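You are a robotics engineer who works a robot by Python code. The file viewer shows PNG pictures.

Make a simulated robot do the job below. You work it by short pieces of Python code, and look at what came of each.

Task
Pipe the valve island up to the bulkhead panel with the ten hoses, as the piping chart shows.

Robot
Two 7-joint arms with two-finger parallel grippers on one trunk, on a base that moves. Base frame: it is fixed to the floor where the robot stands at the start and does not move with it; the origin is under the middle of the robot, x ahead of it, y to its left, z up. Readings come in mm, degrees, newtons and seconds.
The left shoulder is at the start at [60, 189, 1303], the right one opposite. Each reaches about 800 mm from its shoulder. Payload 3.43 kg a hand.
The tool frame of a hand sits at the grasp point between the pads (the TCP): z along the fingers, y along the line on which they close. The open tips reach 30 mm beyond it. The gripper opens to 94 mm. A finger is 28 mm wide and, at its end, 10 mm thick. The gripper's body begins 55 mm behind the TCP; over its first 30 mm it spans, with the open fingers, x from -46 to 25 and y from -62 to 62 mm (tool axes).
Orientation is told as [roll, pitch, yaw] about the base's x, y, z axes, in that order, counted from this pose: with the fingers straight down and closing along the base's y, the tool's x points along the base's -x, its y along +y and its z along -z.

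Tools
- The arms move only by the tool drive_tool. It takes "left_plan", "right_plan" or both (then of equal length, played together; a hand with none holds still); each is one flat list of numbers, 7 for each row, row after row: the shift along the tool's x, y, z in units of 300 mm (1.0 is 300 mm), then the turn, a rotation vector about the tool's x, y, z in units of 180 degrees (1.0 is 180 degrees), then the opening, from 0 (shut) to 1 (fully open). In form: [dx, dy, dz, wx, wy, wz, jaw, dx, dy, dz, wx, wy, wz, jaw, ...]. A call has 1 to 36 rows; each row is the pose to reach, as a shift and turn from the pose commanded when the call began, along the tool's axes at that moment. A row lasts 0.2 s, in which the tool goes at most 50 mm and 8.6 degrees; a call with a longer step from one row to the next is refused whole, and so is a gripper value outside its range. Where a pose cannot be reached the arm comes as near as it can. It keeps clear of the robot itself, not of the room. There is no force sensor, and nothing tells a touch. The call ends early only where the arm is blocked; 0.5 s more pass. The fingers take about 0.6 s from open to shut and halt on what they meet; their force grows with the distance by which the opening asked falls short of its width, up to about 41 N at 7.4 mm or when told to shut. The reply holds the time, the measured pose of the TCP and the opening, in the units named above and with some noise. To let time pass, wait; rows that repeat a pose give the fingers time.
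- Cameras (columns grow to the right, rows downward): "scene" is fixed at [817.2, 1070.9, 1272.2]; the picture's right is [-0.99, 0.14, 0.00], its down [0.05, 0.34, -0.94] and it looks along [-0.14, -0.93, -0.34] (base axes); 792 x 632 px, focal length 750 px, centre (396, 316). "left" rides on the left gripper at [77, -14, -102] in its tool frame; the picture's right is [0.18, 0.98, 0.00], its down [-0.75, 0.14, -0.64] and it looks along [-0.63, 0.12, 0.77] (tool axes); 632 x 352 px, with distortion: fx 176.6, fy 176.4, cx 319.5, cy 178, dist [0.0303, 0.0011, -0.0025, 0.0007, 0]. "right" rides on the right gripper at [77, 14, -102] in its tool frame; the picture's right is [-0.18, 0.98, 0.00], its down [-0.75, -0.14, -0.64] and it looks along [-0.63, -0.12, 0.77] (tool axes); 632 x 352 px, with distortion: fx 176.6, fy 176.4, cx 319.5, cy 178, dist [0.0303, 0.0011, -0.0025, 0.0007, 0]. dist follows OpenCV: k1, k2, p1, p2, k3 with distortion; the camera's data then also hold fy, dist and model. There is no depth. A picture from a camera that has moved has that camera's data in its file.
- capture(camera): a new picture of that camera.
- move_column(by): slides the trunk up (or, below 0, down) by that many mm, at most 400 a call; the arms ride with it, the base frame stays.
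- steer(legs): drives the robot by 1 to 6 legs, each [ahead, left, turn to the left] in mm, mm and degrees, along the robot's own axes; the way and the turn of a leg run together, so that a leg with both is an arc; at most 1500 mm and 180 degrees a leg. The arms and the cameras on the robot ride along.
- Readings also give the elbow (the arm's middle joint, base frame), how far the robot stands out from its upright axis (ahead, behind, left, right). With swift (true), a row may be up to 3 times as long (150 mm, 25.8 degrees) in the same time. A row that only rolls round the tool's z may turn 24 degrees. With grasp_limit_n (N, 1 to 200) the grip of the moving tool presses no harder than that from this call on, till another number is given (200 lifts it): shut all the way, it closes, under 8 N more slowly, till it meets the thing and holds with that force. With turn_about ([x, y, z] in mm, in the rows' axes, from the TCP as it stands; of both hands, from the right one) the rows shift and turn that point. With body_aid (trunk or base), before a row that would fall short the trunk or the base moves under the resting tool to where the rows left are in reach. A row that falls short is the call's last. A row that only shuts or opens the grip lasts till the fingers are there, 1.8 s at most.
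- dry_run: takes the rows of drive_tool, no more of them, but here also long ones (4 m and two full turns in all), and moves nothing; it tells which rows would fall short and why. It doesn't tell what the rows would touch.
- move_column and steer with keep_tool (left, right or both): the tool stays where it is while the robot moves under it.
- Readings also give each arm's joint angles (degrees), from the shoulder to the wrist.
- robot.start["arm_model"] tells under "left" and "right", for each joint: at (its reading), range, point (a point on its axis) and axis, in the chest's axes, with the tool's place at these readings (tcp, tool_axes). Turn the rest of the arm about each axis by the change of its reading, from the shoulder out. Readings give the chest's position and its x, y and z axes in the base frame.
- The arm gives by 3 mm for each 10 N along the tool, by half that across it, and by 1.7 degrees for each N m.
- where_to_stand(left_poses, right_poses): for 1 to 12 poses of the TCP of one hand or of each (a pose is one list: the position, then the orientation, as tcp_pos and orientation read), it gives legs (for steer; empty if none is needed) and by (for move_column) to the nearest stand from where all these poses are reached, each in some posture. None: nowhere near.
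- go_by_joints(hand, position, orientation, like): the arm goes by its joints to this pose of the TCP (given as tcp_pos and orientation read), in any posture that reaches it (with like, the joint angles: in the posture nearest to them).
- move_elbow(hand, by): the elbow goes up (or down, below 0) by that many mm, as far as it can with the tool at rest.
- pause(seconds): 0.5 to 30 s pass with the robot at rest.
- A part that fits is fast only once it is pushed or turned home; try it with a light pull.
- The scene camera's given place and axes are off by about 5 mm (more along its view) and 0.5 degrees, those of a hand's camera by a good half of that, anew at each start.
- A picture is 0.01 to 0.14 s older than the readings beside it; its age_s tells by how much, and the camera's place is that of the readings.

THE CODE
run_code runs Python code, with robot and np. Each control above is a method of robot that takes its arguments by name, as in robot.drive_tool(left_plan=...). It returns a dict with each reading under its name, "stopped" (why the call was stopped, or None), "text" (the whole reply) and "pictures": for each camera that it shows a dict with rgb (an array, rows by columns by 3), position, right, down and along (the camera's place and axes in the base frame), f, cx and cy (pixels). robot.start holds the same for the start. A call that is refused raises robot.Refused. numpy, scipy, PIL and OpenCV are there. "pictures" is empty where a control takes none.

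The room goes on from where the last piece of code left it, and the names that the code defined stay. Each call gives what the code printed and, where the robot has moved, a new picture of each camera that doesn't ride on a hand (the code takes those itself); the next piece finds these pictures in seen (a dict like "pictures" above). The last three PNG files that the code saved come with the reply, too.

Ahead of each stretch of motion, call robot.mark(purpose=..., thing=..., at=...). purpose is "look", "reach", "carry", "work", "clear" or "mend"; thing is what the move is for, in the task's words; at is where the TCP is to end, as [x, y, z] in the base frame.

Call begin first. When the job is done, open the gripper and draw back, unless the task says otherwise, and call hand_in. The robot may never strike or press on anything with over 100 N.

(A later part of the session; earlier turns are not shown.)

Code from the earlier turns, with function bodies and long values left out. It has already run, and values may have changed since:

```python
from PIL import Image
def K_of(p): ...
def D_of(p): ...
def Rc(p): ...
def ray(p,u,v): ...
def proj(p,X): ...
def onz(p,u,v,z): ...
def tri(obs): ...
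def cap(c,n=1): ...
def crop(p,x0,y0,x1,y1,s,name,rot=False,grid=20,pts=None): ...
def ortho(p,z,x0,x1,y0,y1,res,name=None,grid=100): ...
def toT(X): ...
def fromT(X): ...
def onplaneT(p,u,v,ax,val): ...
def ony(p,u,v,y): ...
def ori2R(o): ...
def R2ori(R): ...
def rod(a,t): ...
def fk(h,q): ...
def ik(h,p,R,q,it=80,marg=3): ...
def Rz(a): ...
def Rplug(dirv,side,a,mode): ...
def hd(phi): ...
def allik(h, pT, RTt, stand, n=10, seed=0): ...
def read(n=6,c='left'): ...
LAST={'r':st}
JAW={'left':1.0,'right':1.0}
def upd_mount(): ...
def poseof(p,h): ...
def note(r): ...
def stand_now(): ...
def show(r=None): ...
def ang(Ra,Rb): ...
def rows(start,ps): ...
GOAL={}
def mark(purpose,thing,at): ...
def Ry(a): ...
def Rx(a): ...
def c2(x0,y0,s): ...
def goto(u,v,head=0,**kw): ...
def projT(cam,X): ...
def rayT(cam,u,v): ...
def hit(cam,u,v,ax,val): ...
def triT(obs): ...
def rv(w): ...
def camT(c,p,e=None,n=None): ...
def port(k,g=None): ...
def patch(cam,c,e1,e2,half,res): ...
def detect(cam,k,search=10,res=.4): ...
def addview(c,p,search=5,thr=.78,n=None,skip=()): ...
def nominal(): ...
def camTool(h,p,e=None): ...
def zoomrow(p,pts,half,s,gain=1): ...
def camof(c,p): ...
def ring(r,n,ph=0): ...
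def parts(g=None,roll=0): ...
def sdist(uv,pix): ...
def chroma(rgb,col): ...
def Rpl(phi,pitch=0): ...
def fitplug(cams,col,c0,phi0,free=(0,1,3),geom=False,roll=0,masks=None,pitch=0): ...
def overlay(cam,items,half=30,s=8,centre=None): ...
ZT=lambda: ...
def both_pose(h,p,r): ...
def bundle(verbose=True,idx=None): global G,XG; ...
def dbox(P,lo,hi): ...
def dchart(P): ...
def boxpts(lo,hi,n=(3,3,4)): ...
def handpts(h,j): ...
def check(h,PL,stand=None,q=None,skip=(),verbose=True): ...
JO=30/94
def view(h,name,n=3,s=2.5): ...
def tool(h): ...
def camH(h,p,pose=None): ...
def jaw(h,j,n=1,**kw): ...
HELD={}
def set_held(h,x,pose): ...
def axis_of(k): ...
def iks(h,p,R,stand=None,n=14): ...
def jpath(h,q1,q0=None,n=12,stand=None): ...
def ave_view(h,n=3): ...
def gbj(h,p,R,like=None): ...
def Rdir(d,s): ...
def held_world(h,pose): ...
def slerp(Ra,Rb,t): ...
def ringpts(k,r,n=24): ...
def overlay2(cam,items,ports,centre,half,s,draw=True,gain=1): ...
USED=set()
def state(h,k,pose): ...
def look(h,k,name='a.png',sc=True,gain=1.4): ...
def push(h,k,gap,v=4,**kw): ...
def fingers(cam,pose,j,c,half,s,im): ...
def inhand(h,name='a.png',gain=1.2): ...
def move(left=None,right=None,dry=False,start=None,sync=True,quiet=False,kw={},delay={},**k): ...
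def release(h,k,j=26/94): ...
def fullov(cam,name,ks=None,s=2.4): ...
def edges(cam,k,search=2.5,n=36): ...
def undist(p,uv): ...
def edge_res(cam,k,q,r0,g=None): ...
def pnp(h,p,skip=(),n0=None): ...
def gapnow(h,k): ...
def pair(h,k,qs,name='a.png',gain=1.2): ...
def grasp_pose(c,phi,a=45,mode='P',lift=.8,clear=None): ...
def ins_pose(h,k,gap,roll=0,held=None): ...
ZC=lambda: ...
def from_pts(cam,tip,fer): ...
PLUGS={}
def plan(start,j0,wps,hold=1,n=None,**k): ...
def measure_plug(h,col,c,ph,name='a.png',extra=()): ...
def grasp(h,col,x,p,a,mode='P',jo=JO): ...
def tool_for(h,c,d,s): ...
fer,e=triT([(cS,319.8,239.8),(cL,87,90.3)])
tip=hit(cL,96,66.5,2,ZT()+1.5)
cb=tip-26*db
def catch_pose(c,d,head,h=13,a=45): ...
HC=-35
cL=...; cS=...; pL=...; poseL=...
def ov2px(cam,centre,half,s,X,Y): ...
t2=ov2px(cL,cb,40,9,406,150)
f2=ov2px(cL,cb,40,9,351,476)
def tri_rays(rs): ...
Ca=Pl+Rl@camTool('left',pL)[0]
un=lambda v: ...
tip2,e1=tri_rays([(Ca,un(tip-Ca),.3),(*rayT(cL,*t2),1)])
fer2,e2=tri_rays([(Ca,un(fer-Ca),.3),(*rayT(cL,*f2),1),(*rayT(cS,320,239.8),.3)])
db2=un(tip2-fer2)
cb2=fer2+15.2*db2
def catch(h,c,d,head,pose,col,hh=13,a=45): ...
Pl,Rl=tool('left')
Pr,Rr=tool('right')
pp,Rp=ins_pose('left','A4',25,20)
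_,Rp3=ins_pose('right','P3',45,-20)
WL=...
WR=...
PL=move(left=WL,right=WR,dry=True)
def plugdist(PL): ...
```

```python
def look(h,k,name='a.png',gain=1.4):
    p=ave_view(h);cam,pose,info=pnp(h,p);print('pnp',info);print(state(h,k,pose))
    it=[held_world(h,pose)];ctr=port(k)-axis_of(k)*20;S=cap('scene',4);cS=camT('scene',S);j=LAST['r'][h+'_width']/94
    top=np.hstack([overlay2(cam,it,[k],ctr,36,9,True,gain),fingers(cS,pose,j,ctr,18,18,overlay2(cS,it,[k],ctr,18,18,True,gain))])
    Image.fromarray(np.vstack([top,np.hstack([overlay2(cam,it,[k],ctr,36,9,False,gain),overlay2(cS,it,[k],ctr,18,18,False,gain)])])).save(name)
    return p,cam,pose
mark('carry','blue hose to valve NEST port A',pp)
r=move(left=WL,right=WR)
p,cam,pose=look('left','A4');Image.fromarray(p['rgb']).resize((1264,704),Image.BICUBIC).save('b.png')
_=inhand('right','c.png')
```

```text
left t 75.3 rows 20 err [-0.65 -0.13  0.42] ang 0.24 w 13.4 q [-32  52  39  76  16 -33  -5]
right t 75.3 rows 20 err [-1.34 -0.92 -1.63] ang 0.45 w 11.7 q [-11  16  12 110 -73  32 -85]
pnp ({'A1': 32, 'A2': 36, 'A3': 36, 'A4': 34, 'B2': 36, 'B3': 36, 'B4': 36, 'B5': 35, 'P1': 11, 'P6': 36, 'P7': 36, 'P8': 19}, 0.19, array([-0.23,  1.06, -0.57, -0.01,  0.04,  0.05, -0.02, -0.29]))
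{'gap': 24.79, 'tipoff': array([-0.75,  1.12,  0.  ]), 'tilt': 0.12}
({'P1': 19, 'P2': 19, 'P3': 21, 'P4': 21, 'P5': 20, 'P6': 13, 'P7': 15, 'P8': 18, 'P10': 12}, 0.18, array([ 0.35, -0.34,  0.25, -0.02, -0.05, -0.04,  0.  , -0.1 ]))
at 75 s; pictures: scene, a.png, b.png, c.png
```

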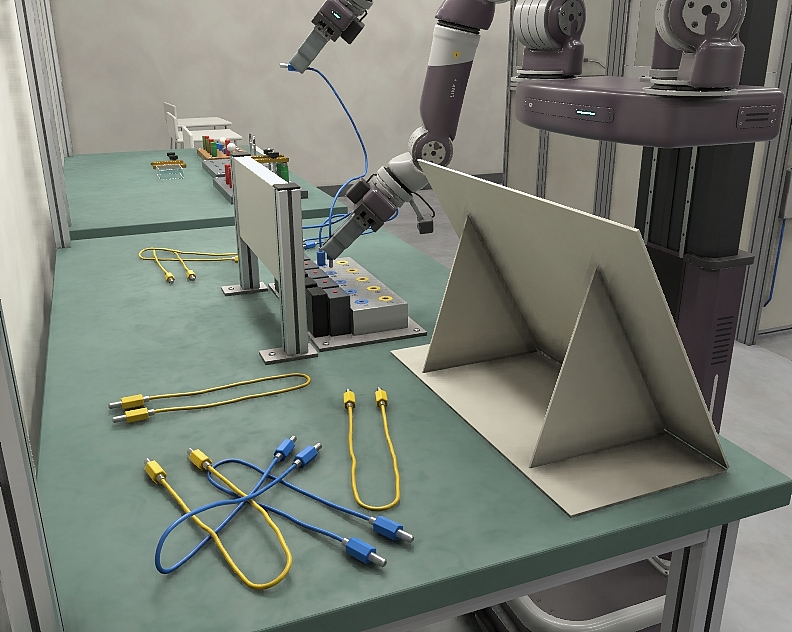

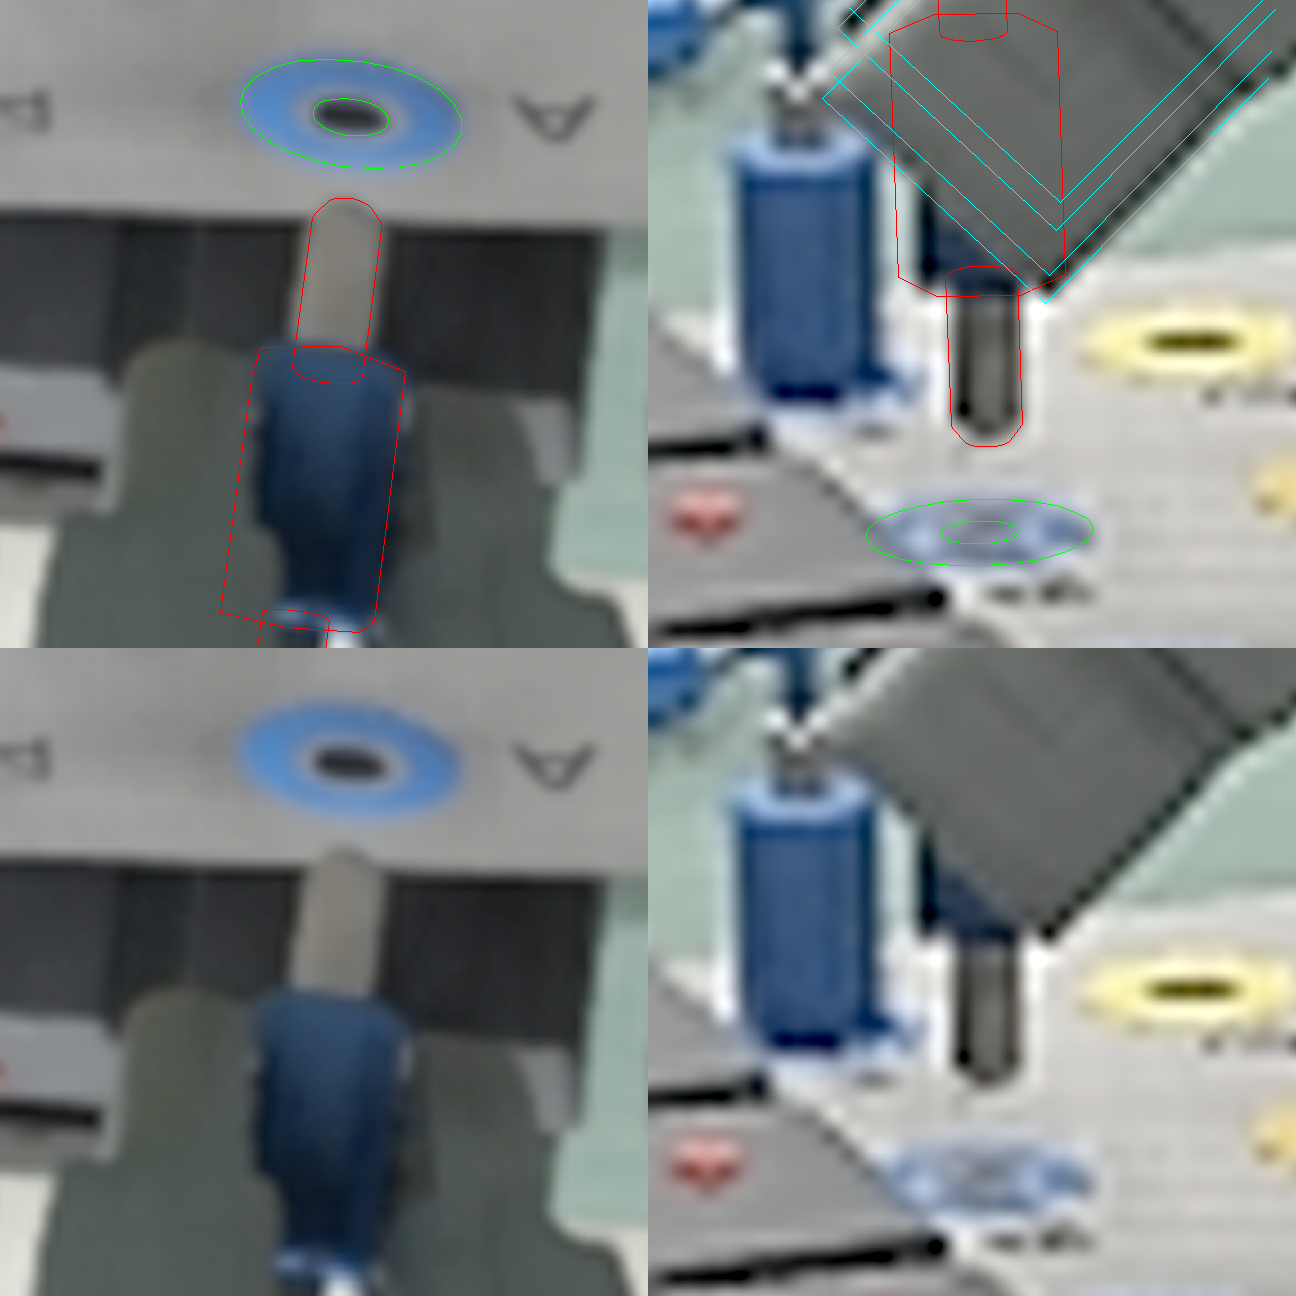

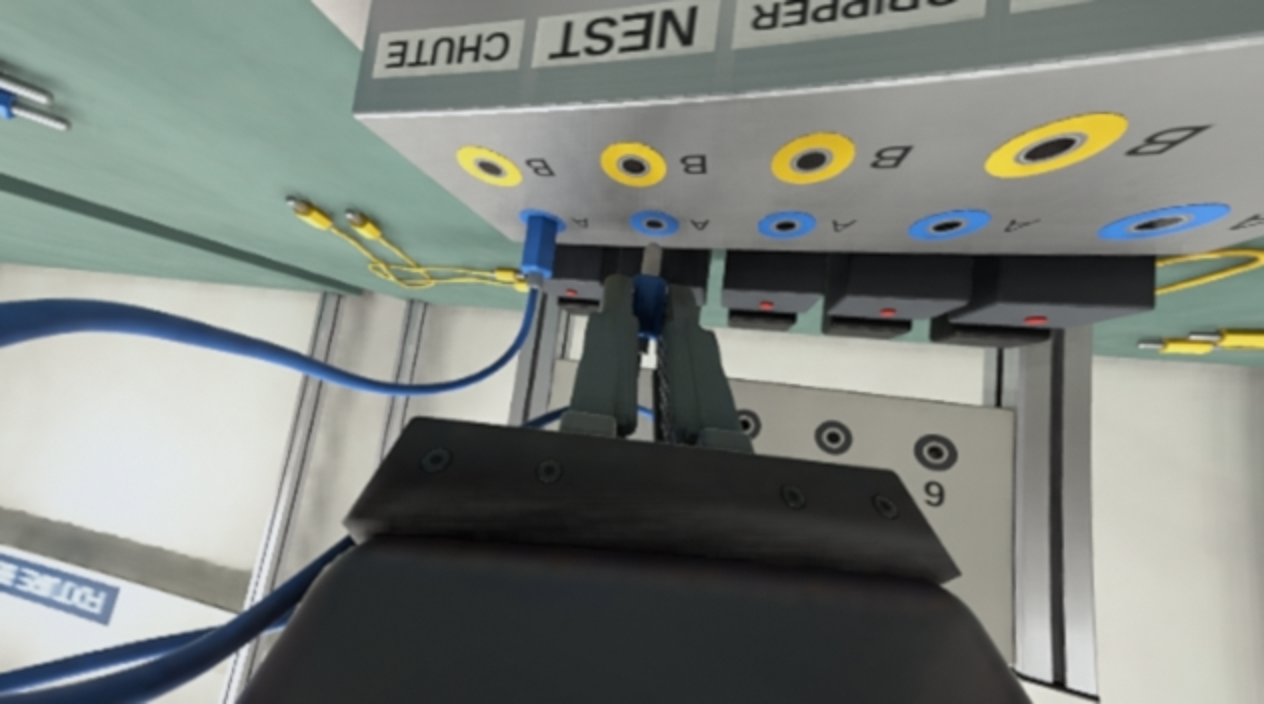

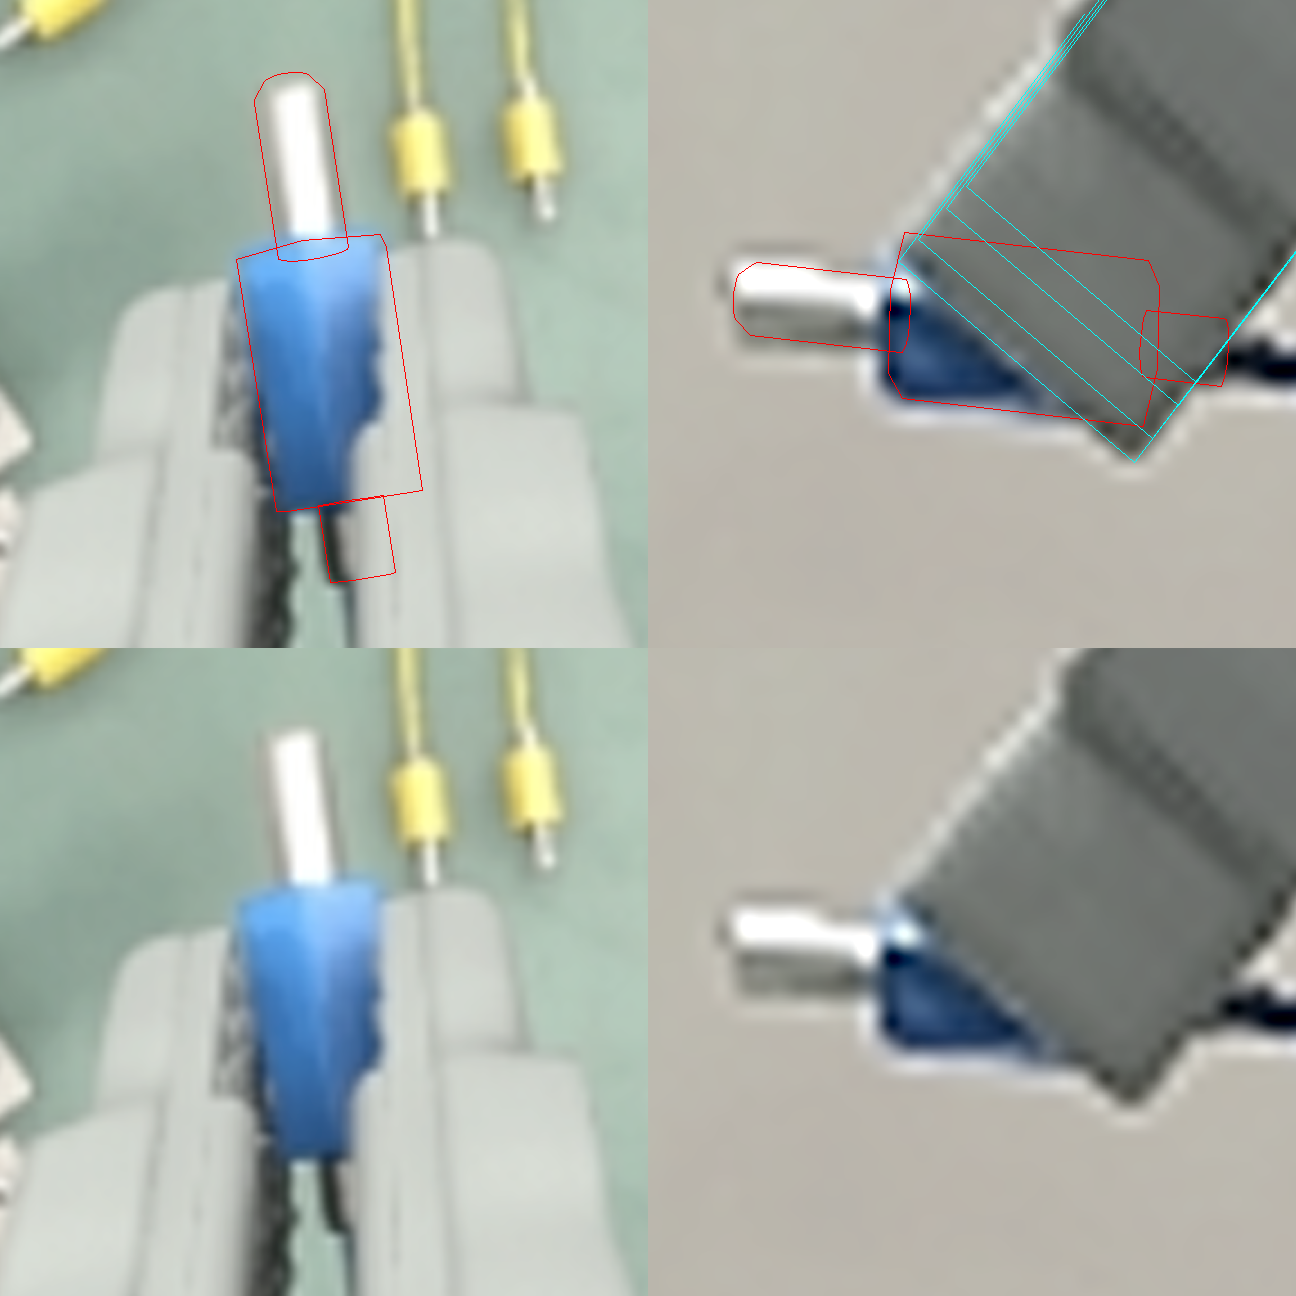

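```python
def insert(h,k,pose,roll,name='a.png',what=None):
    mark('work',what or f'hose plug into port {k}',ins_pose(h,k,0,roll)[0])
    r=move(**{h:[(*ins_pose(h,k,19,roll),0,5),(*ins_pose(h,k,9,roll),0,5)]},start={h:pose},smooth=1,hold=0,quiet=True)
    q0=gapnow(h,k);s=state(h,k,q0[2])
    if s['gap']>13.2 or r['stopped']: print('NOT ENTERED');pair(h,k,(q0,),name);return False
    r=push(h,k,-6.5,quiet=True);q1=gapnow(h,k);g=state(h,k,q1[2])['gap']
    if g>1.0 or r['stopped']: print('NOT HOME');pair(h,k,(q0,q1),name);return False
    r=push(h,k,g+4.5,quiet=True);q2=gapnow(h,k);g2=state(h,k,q2[2])['gap']
    pair(h,k,(q0,q1,q2),name);print('pulled: moved',round(g2-g,2),'t',r['clock']);return g2-g<.6
ok=insert('left','A4',pose,20,what='blue hose plug into valve NEST port A');print(ok)
```

```text
cmd gap 9.0 {'gap': 13.37, 'tipoff': array([ 0.54, -1.02,  0.  ]), 'tilt': 0.44} rings 10 0.19 reading 14.33
NOT ENTERED
False
at 77 s; pictures: scene, a.png
```

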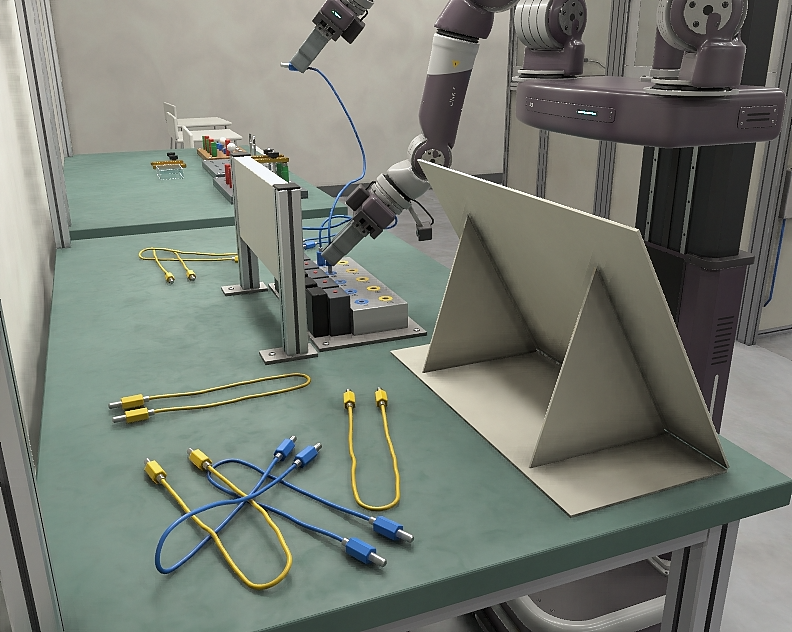

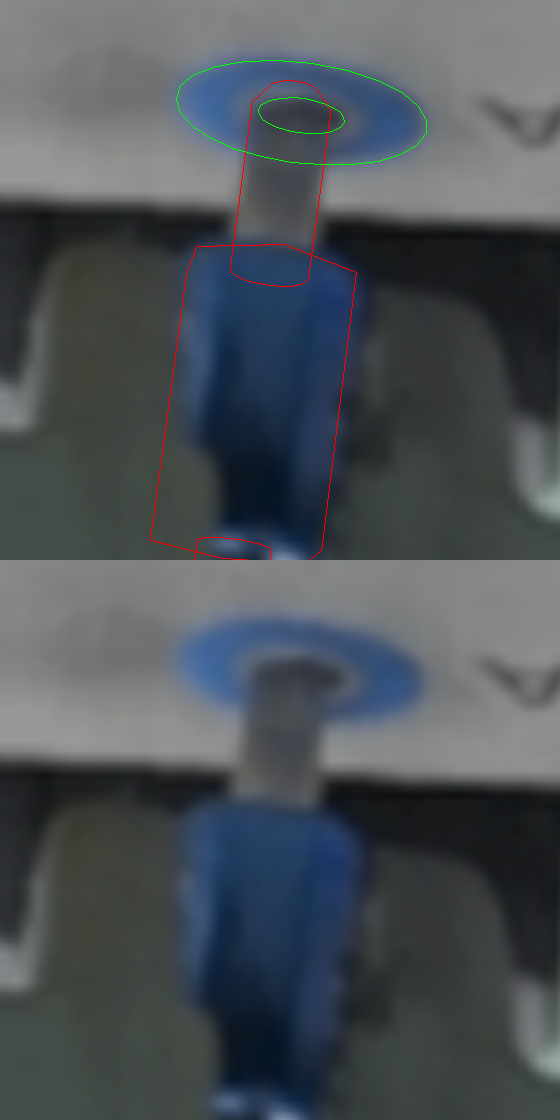

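```python
q0=gapnow('left','A4');s=state('left','A4',q0[2])
P,R=GOAL['left']
r=move(left=[(P-s['tipoff']*1.1+[0,0,1.5],R,0,2),(P-s['tipoff']*1.1,R,0,3)],start={'left':(P,R)},smooth=.6,hold=1)
q0=gapnow('left','A4');pair('left','A4',(q0,))
```

```text
cmd gap 9.0 {'gap': 13.36, 'tipoff': array([ 0.54, -1.02,  0.  ]), 'tilt': 0.44} rings 10 0.2 reading 14.33
left t 77.4 rows 4 err [ 1.5  -0.88  1.85] ang 0.31 w 13.4 q [-32  55  39  74  16 -33  -5]
   cmd gap 9.0 {'gap': 10.41, 'tipoff': array([ 0.51, -0.13,  0.  ]), 'tilt': 0.17} rings 10 0.22 reading 10.9
at 77 s; pictures: scene, a.png
```

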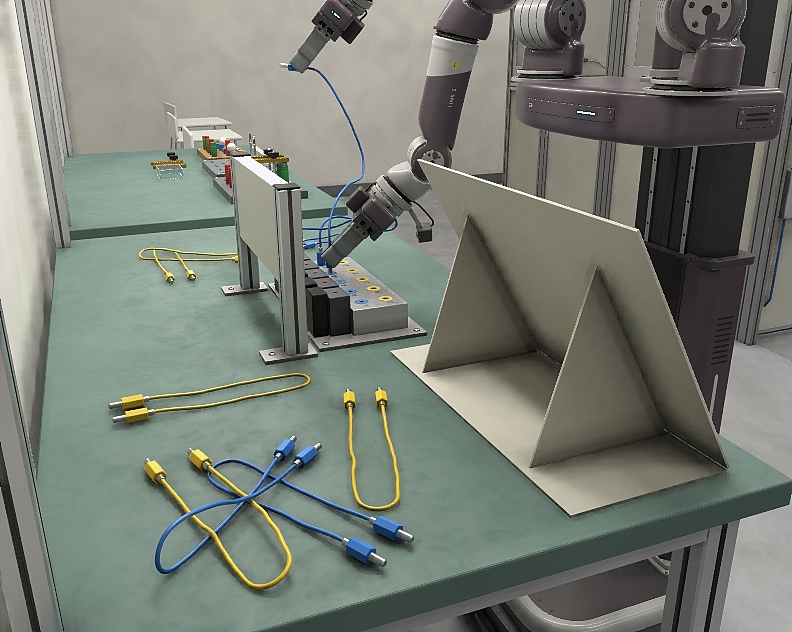

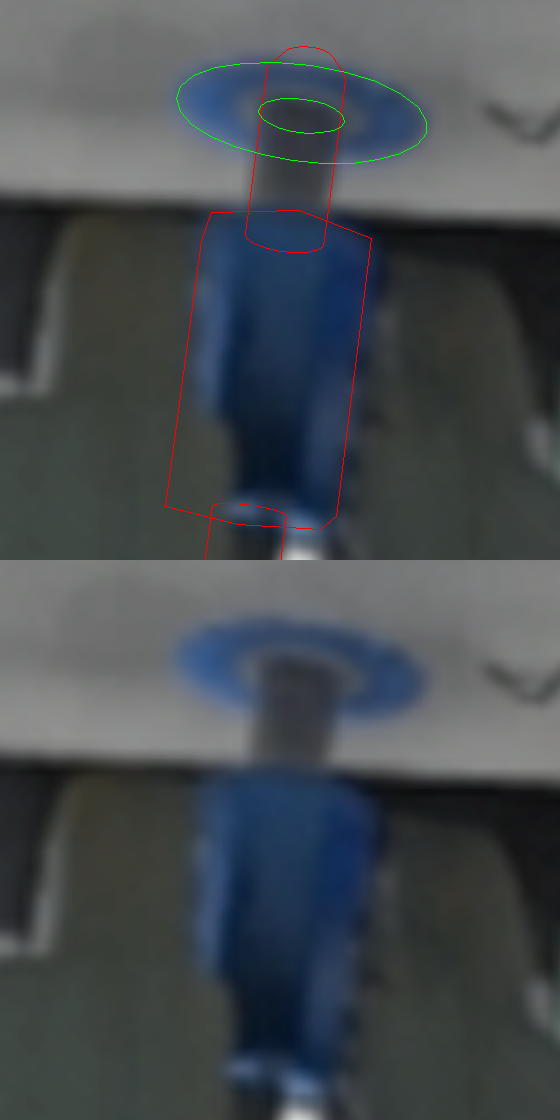

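```python
def home(h,k,q0=None,name='a.png'):
    r=push(h,k,-6.5,quiet=True,hold=2);q1=gapnow(h,k);g=state(h,k,q1[2])['gap']
    if g>1.0 or r['stopped']: print('NOT HOME');pair(h,k,(q1,),name);return False
    r=push(h,k,g+4.5,quiet=True,hold=2);q2=gapnow(h,k);g2=state(h,k,q2[2])['gap']
    pair(h,k,(q1,q2),name);print('pulled: moved',round(g2-g,2),'t',r['clock']);return g2-g<.6
def insert(h,k,pose,roll,name='a.png',what=None):
    mark('work',what or f'hose plug into port {k}',ins_pose(h,k,0,roll)[0])
    r=move(**{h:[(*ins_pose(h,k,20,roll),0,4),(*ins_pose(h,k,9,roll),0,5)]},start={h:pose},smooth=1,hold=1,quiet=True)
    q0=gapnow(h,k);s=state(h,k,q0[2])
    if s['gap']>12.3 or r['stopped']: print('NOT ENTERED');pair(h,k,(q0,),name);return False
    return home(h,k,q0,name)
print(home('left','A4'))
```

```text
cmd gap -6.5 {'gap': -0.06, 'tipoff': array([ 0.66, -0.21,  0.  ]), 'tilt': 0.81} rings 8 0.23 reading 0.4
   cmd gap 4.44 {'gap': 0.47, 'tipoff': array([ 0.55, -0.15,  0.  ]), 'tilt': 0.08} rings 8 0.22 reading 0.79
pulled: moved 0.53 t 80.5
True
at 81 s; pictures: scene, a.png
```

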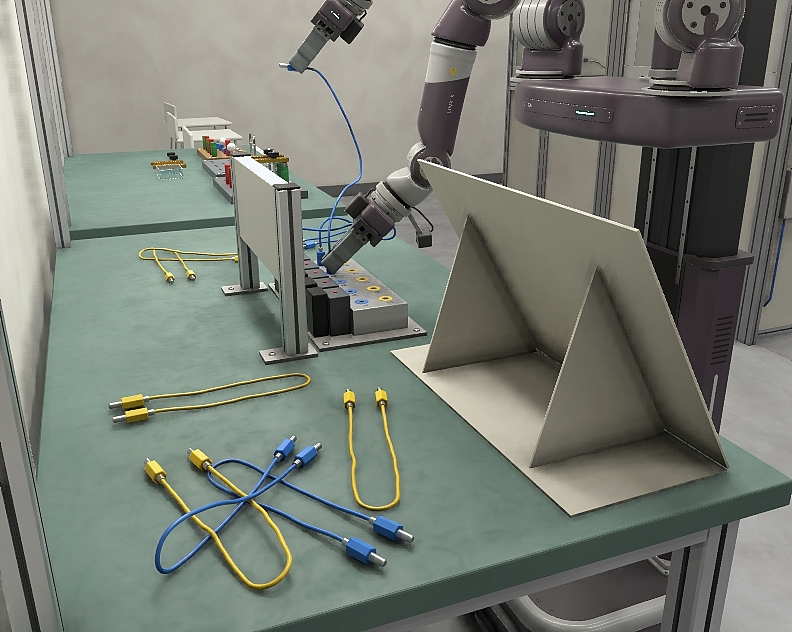

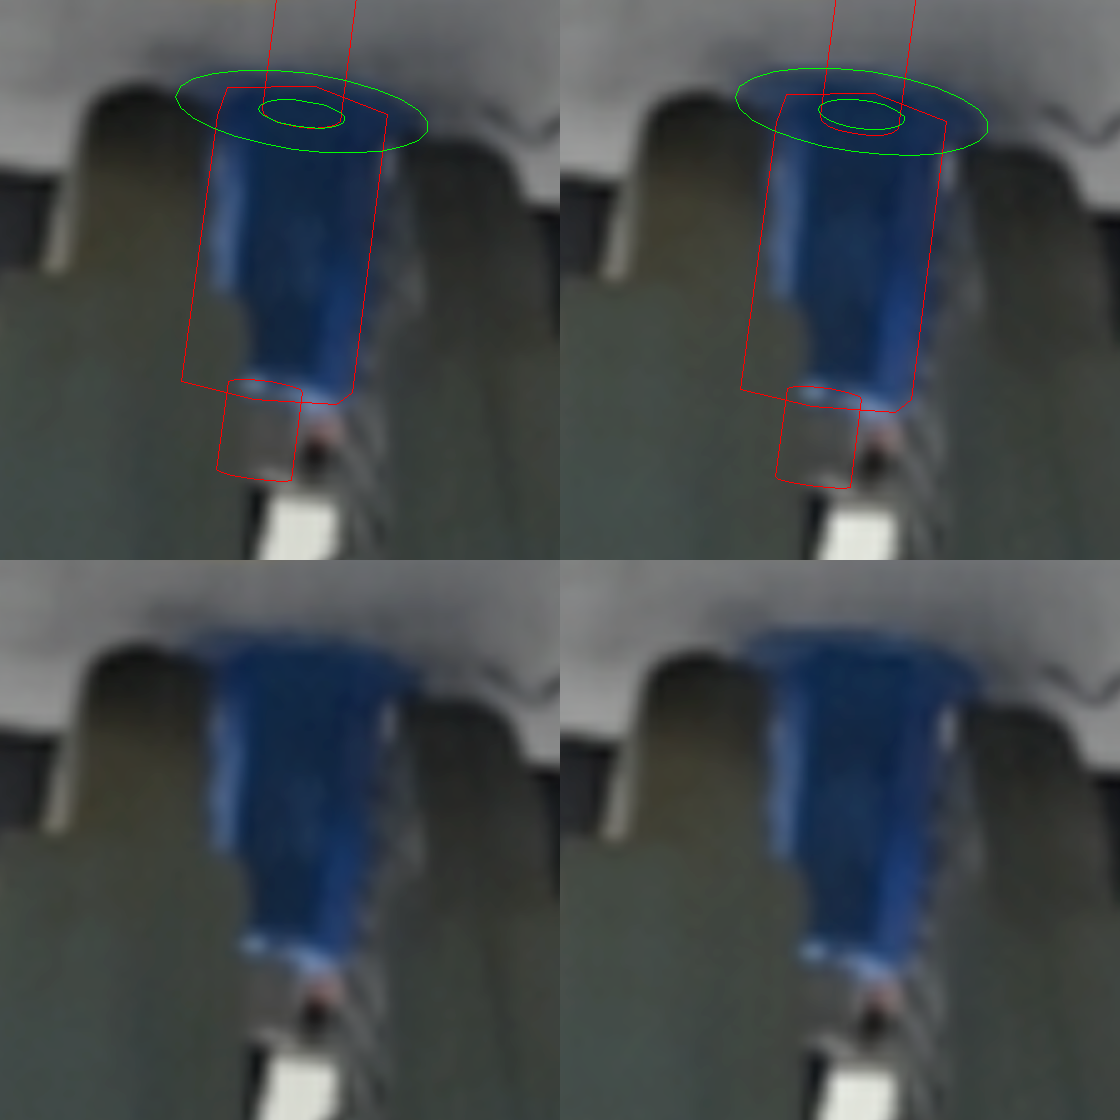

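```python
def release(h,k,j=26/94):
    P,R=GOAL[h];ax=axis_of(k);g0=state(h,k,(P,R))['gap'];P2=P+ax*(g0+1.2);o=rows((P,R),[(P2,R,0.),(P2,R,j),(P2,R,j)])
    r=robot.drive_tool(**{h+'_plan':o});JAW[h]=j;GOAL[h]=(P2,R);note(r);USED.add(k);print(h,'released',r[h+'_width'],r['stopped']);return r
Pl,Rl=GOAL['left'];Pl=Pl-[0,0,5];Pr,Rr=tool('right')
WL=[(Pl-55*hd(-20)+[0,0,24],Rl,26/94,30),(np.array([560,-185,1000.]),Rl,40/94)]
pp,Rp=ins_pose('right','P3',28,-20)
WR=[(pp+[-45,-50,60],Rp,0,35),(pp+[-18,0,0],Rp,0,25),(pp,Rp,0,12)]
PL=move(left=WL,right=WR,dry=True,sync=False,delay={'right':3},hold=2);print(check('left',PL['left'])[-1]);print(check('right',PL['right']+[(*ins_pose('right','P3',0,-20),0)]).round()[::3])
if PL['ok']:
    mark('clear','blue hose plug in valve NEST port A',WL[-1][0]);release('left','A4')
    mark('carry','blue hose to bulkhead port 3',pp)
    r=move(left=WL,right=WR,sync=False,delay={'right':3},hold=2)
    p=ave_view('right');cam,pose,info=pnp('right',p);print(info,state('right','P3',pose));pair('right','P3',((p,cam,pose),));fullov(cam,'b.png',s=2)
    pL=ave_view('left');Image.fromarray(pL['rgb']).resize((1264,704),Image.BICUBIC).rotate(180).save('c.png')
```

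```text
18 rows: every row is in reach
left ik worst 0.2 end q [-26  29  58 106   4 -58   2] near: [(('fing', 'block'), 5, 0), (('fing', 'sol'), 7, 0)]
[-25.53  29.27  58.34 105.83   4.43 -58.34   1.54]
right ik worst 0.2 end q [-29  58   8  75 -70  34 -98] near: [(('fing', 'panel'), 2, 18)]
[[-11.  16.  13. 110. -73.  32. -85.]
 [-12.  17.  13. 110. -74.  32. -84.]
 [-20.  24.  17. 106. -81.  32. -80.]
 [-28.  35.  17.  97. -83.  32. -83.]
 [-31.  48.  15.  86. -79.  33. -85.]
 [-31.  53.  12.  81. -75.  34. -90.]
 [-29.  58.   8.  75. -70.  34. -98.]]
left released 26.2 None
left t 86.3 rows 18 err [-0.94  0.62 -0.1 ] ang 0.34 w 40.3 q [-26  29  58 106   4 -58   2]
right t 86.3 rows 18 err [-1.61  0.62 -1.5 ] ang 0.33 w 11.7 q [-31  53  13  80 -75  34 -91]
({'A1': 36, 'A2': 23, 'B5': 19, 'P1': 36, 'P2': 36, 'P3': 36, 'P4': 34, 'P5': 31, 'P6': 25, 'P7': 29, 'P8': 24, 'P10': 21}, 0.13, array([ 0.6 ,  0.61, -0.05,  0.03,  0.04, -0.08,  0.02, -0.02])) {'gap': 29.24, 'tipoff': array([-0.01,  1.25, -1.75]), 'tilt': 0.27}
at 86 s; pictures: scene, a.png, b.png, c.png
```

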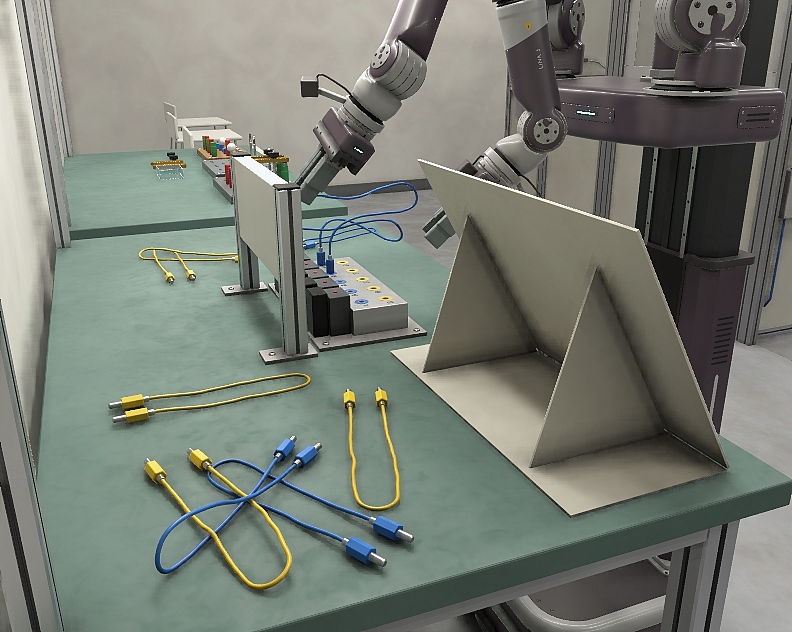

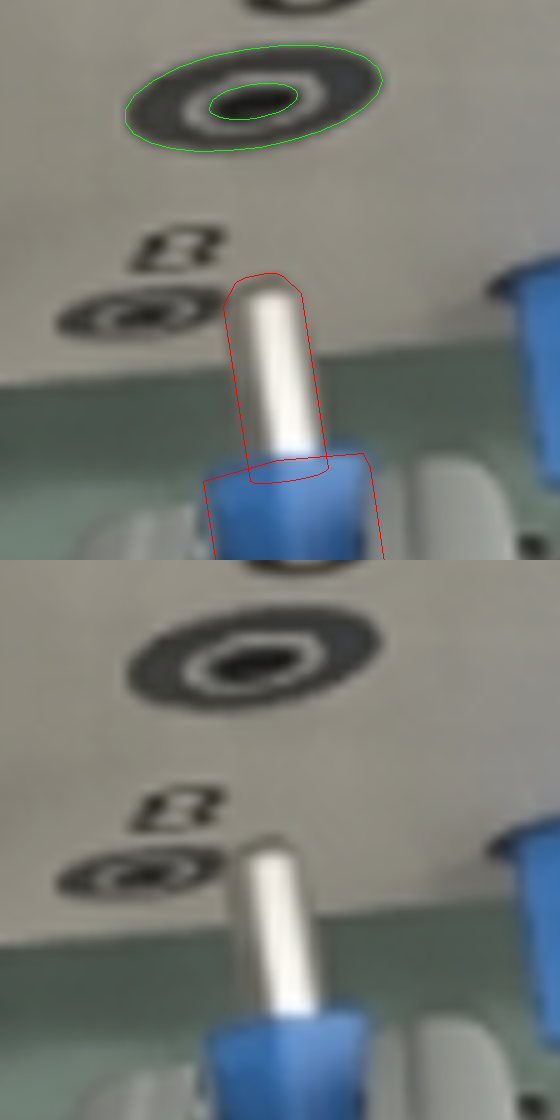

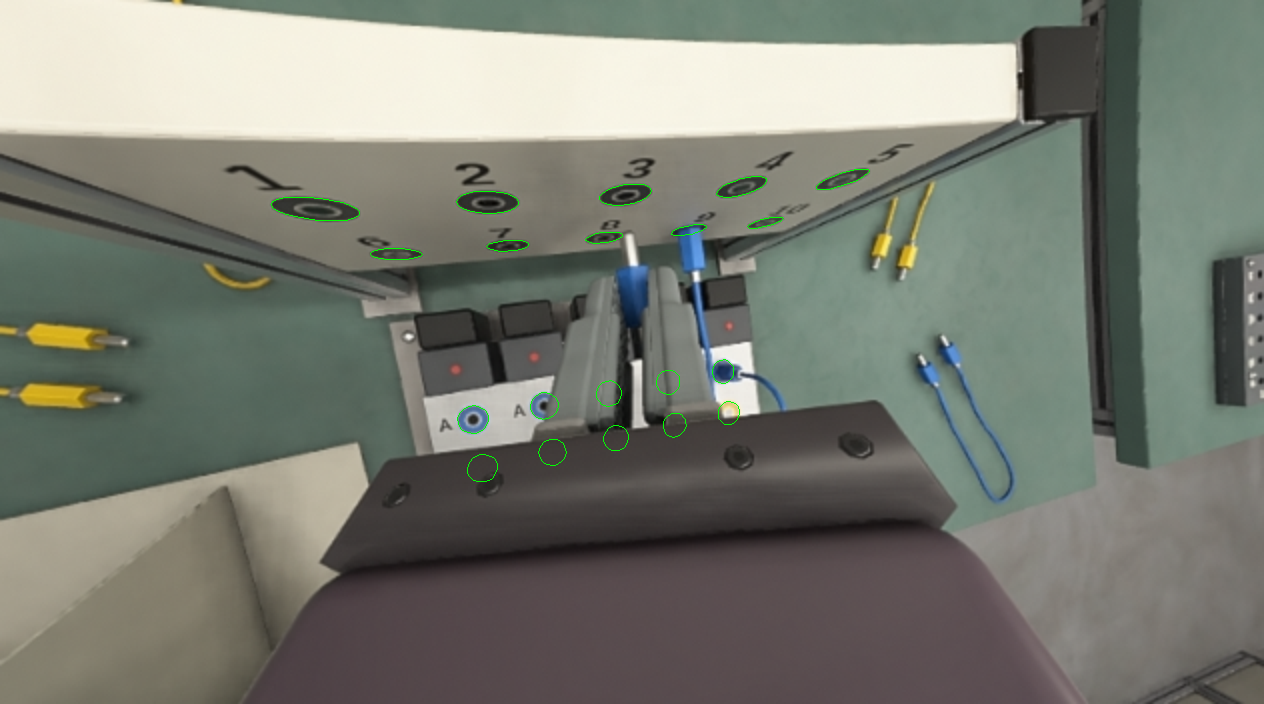

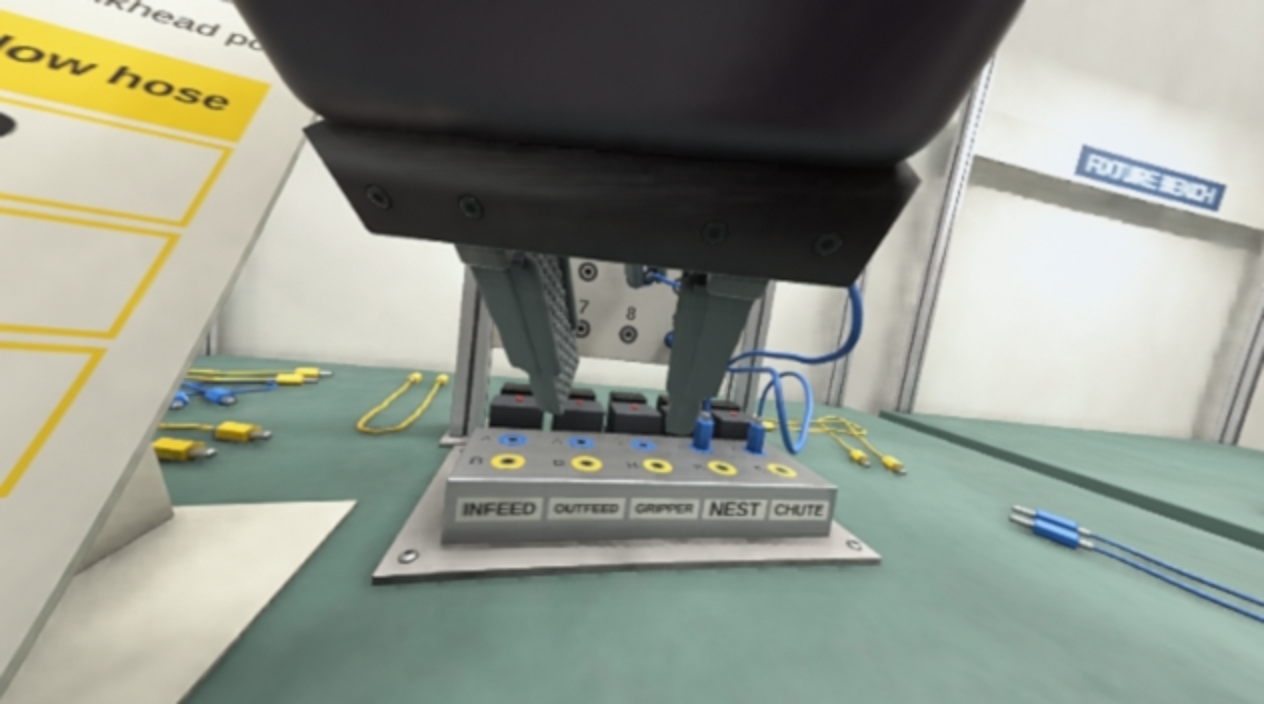

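```python
print(insert('right','P3',pose,-20,what='blue hose plug into bulkhead port 3'))
```

```text
cmd gap 9.0 {'gap': 11.41, 'tipoff': array([-0.  ,  0.11,  0.76]), 'tilt': 0.17} rings 9 0.13 reading 11.23
   cmd gap -6.5 {'gap': 0.19, 'tipoff': array([-0.  ,  0.13,  0.86]), 'tilt': 0.47} rings 2 0.16 reading -0.35
   cmd gap 4.69 {'gap': 0.44, 'tipoff': array([-0.  ,  0.11,  0.8 ]), 'tilt': 0.53} rings 7 0.19 reading 0.89
pulled: moved 0.25 t 91.0
True
at 91 s; pictures: scene, a.png
```

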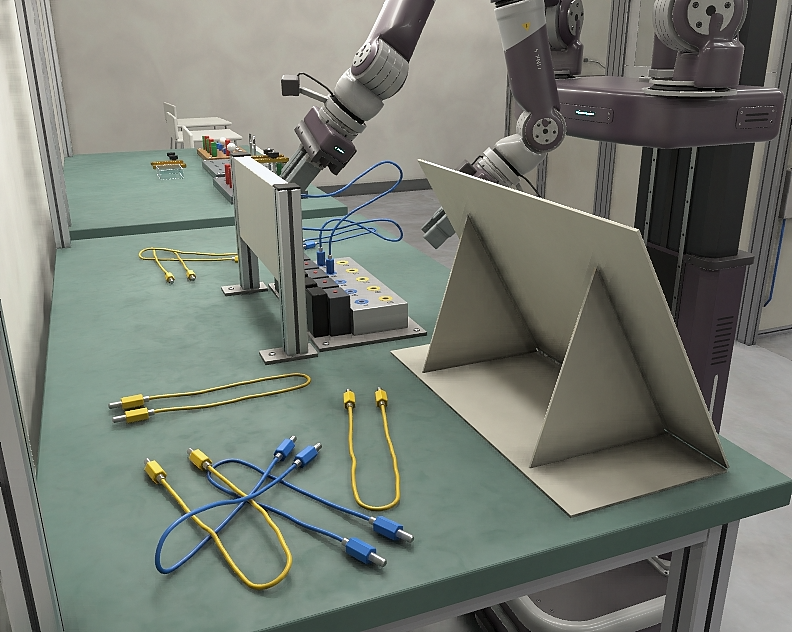

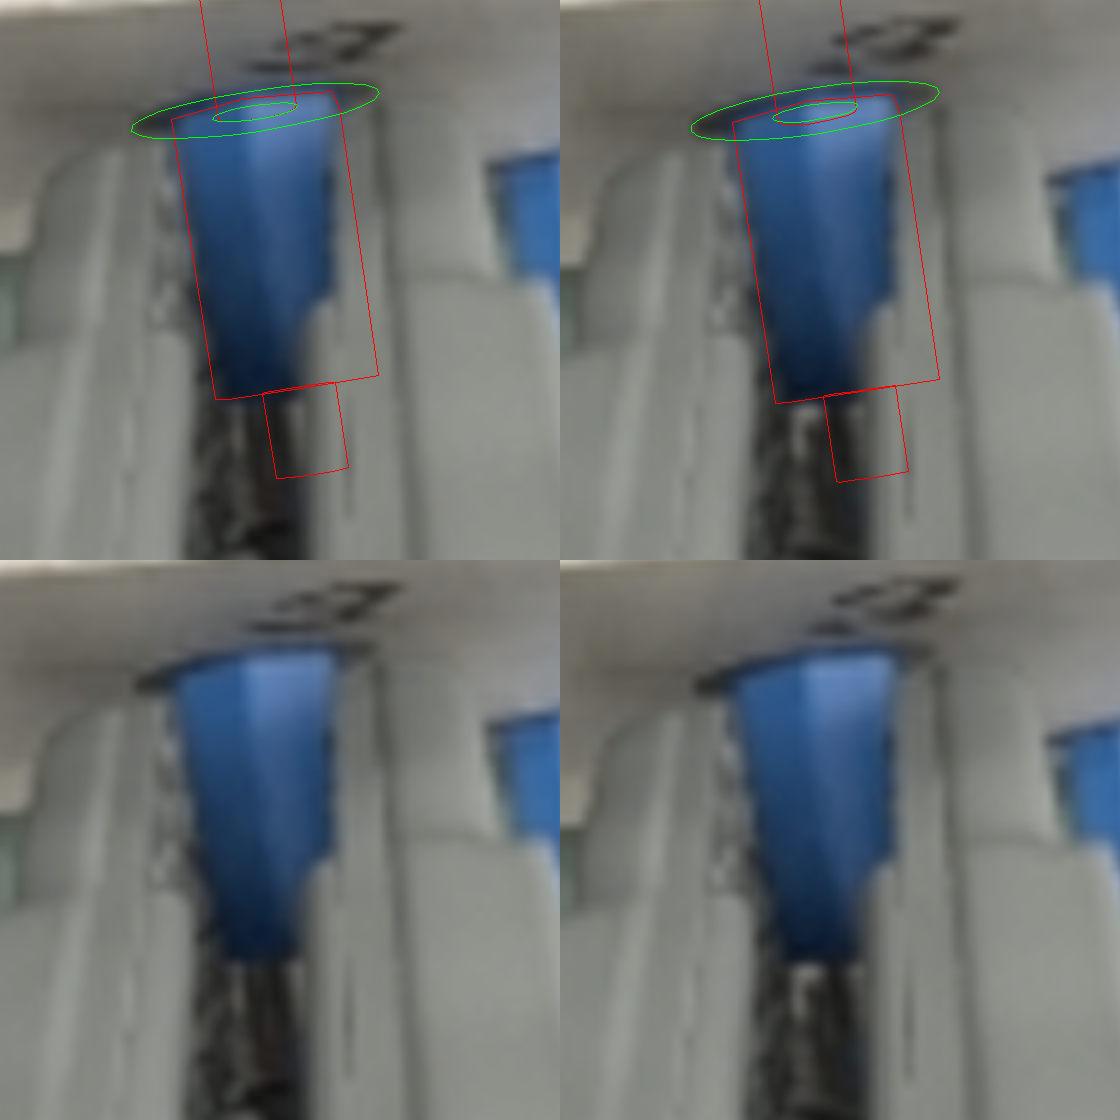

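```python
c,ph=PLUGS['B5a'];ph=31
for a in(45,55):
    pg,Rg=grasp_pose(c,ph,a,'P');print('pick',a,iks('right',pg,Rg))
    Hh=dict(c=np.array([-1.4,0,31.]),d=np.array([np.sin(np.radians(a)),0,np.cos(np.radians(a))]))
    for roll in(-20,0,20,35):
        print('  P10',roll,iks('right',*ins_pose('right','P10',10,roll,Hh)))
    for phi,pit in((30,8),(0,8),(-30,8),(50,20)):
        R=Rplug(Rpl(phi,pit)[:,0],Rpl(phi,pit)[:,2],a,'P');print('  up',phi,iks('right',np.array([690,-520,1300.]),R))
print(LAST['r']['right_joint angles'])
```

```text
pick 45 [[47, 72, 29, 65, 89, 44, 20], [47, 67, 41, 55, -95, -44, -155]]
  P10 -20 [[-18, 34, 77, 35, 76, -28, 105], [-18, 42, 53, 61, -120, 31, -57]]
  P10 0 [[-10, 38, 52, 66, -161, 23, -10], [-10, 28, 79, 39, 33, -13, 155]]
  P10 20 [[-2, 55, 21, 91, -22, -36, -146], [-2, 27, 92, 23, 125, 16, 70]]
  P10 35 [[4, 33, 91, 20, -66, -30, -93], [4, 37, 70, 47, 128, 35, 70]]
  up 30 [[30, 20, 0, 115, 79, 44, 60], [30, 14, 11, 109, -102, -45, -119]]
  up 0 [[19, 3, 17, 118, -57, -17, -135], [19, -15, 48, 97, 98, 14, 71]]
  up -30 [[3, 25, -23, 137, -111, 24, -49], [3, 2, 22, 113, 75, -23, 124]]
  up 50 [[36, 23, 17, 95, -106, -70, -131]]
pick 55 [[43, 68, 28, 68, 84, 33, 27], [43, 63, 41, 57, -101, -34, -147]]
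  P10 -20 [[-18, 41, 55, 50, 97, -27, 86], [-18, 76, -21, 102, -106, 27, -68]]
  P10 0 [[-9, 43, 40, 69, -142, 9, -30], [-9, 29, 86, 20, -26, 12, -147], [-9, 39, 48, 63, 46, -7, 142], [-9, 29, 87, 18, 155, -13, 32]]
  P10 20 [[0, 55, 16, 88, -46, -23, -125], [0, 30, 83, 25, 72, 17, 120], [0, 71, -16, 106, 138, 24, 52], [0, 30, 85, 22, -111, -17, -56]]
  P10 35 [[6, 37, 76, 30, -90, -32, -74], [6, 38, 70, 37, 95, 32, 101]]
  up 30 [[27, 16, 6, 107, 59, 41, 80], [27, 16, 6, 106, -121, -41, -99]]
  up 0 [[17, 15, -5, 123, -115, -12, -77], [17, -1, 26, 105, 52, 14, 117]]
  up -30 [[5, 11, 5, 116, -66, 19, -96], [5, 17, -6, 122, 112, -19, 86]]
  up 50 [[33, 22, 13, 95, -115, -64, -121]]
[-29.2, 56.2, 10.1, 76.0, -72.2, 33.5, -96.0]
at 91 s; pictures: none, as the robot has not moved
```

```python
pg,Rg=grasp_pose(c,ph,45,'P')
Pr,Rr=GOAL['right'];Pr=Pr+[5,0,0]
p1=Pr-45*Rr[:,2]+[0,0,25]
WR=[(p1,Rr,26/94,30),(np.array([720,-380,1170.]),slerp(Rr,Rg,.35),None),(np.array([660,-600,1050.]),slerp(Rr,Rg,.9),JO),(pg+[0,0,45],Rg,JO)]
PL=move(right=WR,dry=True);qs=check('right',PL['right']+[(pg,Rg,JO)]);print(qs.round()[::2])
q1=qs[3];q2=iks('right',pg+[0,0,45],Rg);print(q2)
for q in q2:
    jp=jpath('right',q,q0=q1,n=10);print(q);print(np.array([np.r_[p,R[:,2],R[:,0]] for p,R in jp])[::2])
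```

```text
18 rows: every row is in reach
right ik worst 0.3 end q [  47   60   72   17 -108  -46 -137] near: [(('fing', 'table'), 0, 18), (('fing', 'panel'), 6, 0)]
[[ -29.   56.   10.   76.  -71.   34.  -97.]
 [ -31.   49.    9.   83.  -68.   35. -100.]
 [ -23.   34.   16.   96.  -84.   24.  -90.]
 [  -9.   14.   37.   96. -120.   11.  -68.]
 [   7.  -16.   94.   57. -127.   -9.  -76.]
 [  24.   -6.   94.   53. -100.  -25. -118.]
 [  38.   12.   90.   41. -107.  -39. -126.]
 [  44.   36.   83.   28. -108.  -45. -133.]
 [  47.   48.   78.   23. -109.  -47. -135.]
 [  47.   60.   72.   17. -108.  -46. -137.]]
[[47, 64, 28, 74, 89, 44, 20], [47, 58, 43, 62, -95, -44, -155]]
[47, 64, 28, 74, 89, 44, 20]
[[ 748.99 -256.78 1138.44    0.59   -0.23   -0.77    0.81    0.22    0.55]
 [ 708.56 -384.3  1062.47    0.18   -0.32   -0.93    0.49   -0.79    0.37]
 [ 651.91 -450.79 1006.19   -0.14   -0.08   -0.99   -0.55   -0.82    0.14]
 [ 626.03 -483.57  971.71   -0.13    0.31   -0.94   -0.97    0.15    0.19]
 [ 636.3  -535.43  952.52    0.2     0.53   -0.83   -0.25    0.84    0.48]
 [ 639.92 -641.15  937.12    0.62    0.36   -0.7     0.61    0.35    0.71]]
[47, 58, 43, 62, -95, -44, -155]
[[ 748.99 -256.78 1138.44    0.59   -0.23   -0.77    0.81    0.22    0.55]
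 [ 781.04 -347.26 1080.84    0.53   -0.14   -0.84    0.83    0.29    0.48]
 [ 781.27 -439.85 1028.07    0.49   -0.03   -0.87    0.82    0.35    0.45]
 [ 752.41 -523.77  983.68    0.48    0.11   -0.87    0.78    0.39    0.48]
 [ 701.11 -591.04  950.91    0.52    0.25   -0.82    0.72    0.39    0.58]
 [ 635.93 -637.82  932.15    0.61    0.37   -0.7     0.61    0.35    0.71]]
at 91 s; pictures: scene
```

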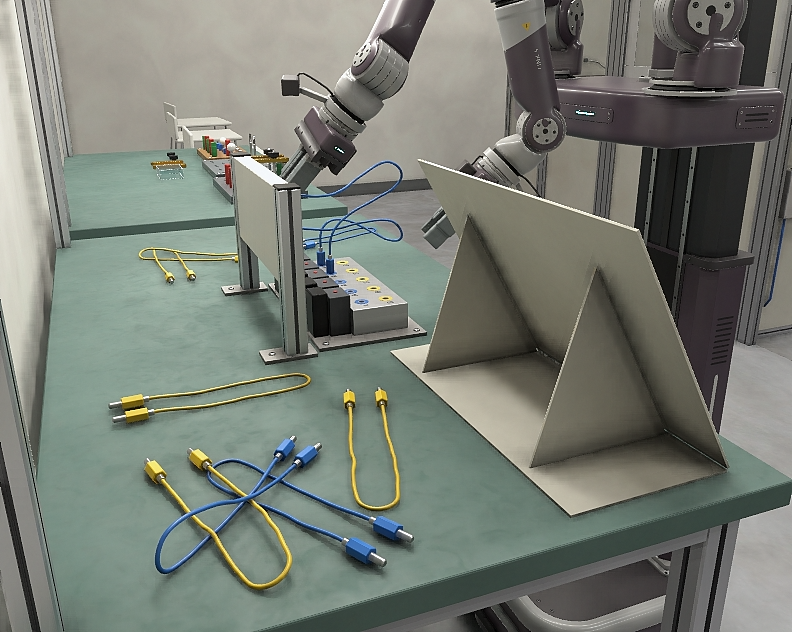

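```python
def qat(h,p,R,q0,stand=None):
    stand=stand or stand_now();Rb=Rz(stand[2]);return ik(h,Rb.T@(np.array(p)-[stand[0],stand[1],stand[3]]),Rb.T@R,q0)[0]
def jway(h,qa,qb,n=8,j0=None,j1=None):
    jp=jpath(h,qb,q0=qa,n=n);return [(p,R,None if j0 is None else j0+(j1-j0)*i/n) for i,(p,R) in enumerate(jp)]
pa_=np.array([700,-290,1175.]);qa=qat('right',pa_,Rr,LAST['r']['right_joint angles']);qb=qat('right',pg+[0,0,90],Rg,[47,58,35,70,-95,-44,-155]);print(qa,qb)
WR=[(p1,Rr,26/94,30)]+jway('right',qa,qb,8,26/94,JO)+[(pg+[0,0,45],Rg,JO,30)]
print(np.array([w[0] for w in WR]))
PL=move(right=WR,dry=True);qs=check('right',PL['right']+[(pg,Rg,JO)]);print(qs.round()[::2])
```

```text
[-28.69  28.99  14.63 101.69 -75.33  32.64 -92.13] [  46.58   52.1    36.     74.48  -94.99  -43.69 -155.02]
[[ 755.44 -227.4  1131.96]
 [ 699.99 -290.   1175.  ]
 [ 724.45 -334.1  1140.5 ]
 [ 739.3  -381.85 1107.54]
 [ 744.19 -431.1  1076.87]
 [ 739.31 -479.83 1049.22]
 [ 725.32 -526.2  1025.28]
 [ 703.26 -568.76 1005.63]
 [ 674.37 -606.45  990.72]
 [ 639.94 -638.64  980.83]
 [ 639.94 -638.65  935.82]]
19 rows: every row is in reach
right ik worst 0.3 end q [  47   62   58   36 -101  -45 -147] near: [(('fing', 'table'), 0, 19), (('fing', 'panel'), 6, 0)]
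[[ -29.   56.   10.   76.  -71.   34.  -97.]
 [ -31.   48.    9.   83.  -67.   36. -100.]
 [ -29.   33.   13.   98.  -74.   33.  -94.]
 [ -18.   33.   15.  100.  -81.   21.  -99.]
 [  -4.   38.   18.   96.  -92.    7. -103.]
 [  11.   33.   41.   77. -105.   -8. -106.]
 [  26.   33.   57.   61. -104.  -24. -122.]
 [  42.   39.   63.   52. -103.  -41. -139.]
 [  47.   49.   62.   44. -102.  -45. -145.]
 [  47.   51.   62.   43. -102.  -45. -145.]]
at 91 s; pictures: scene
```

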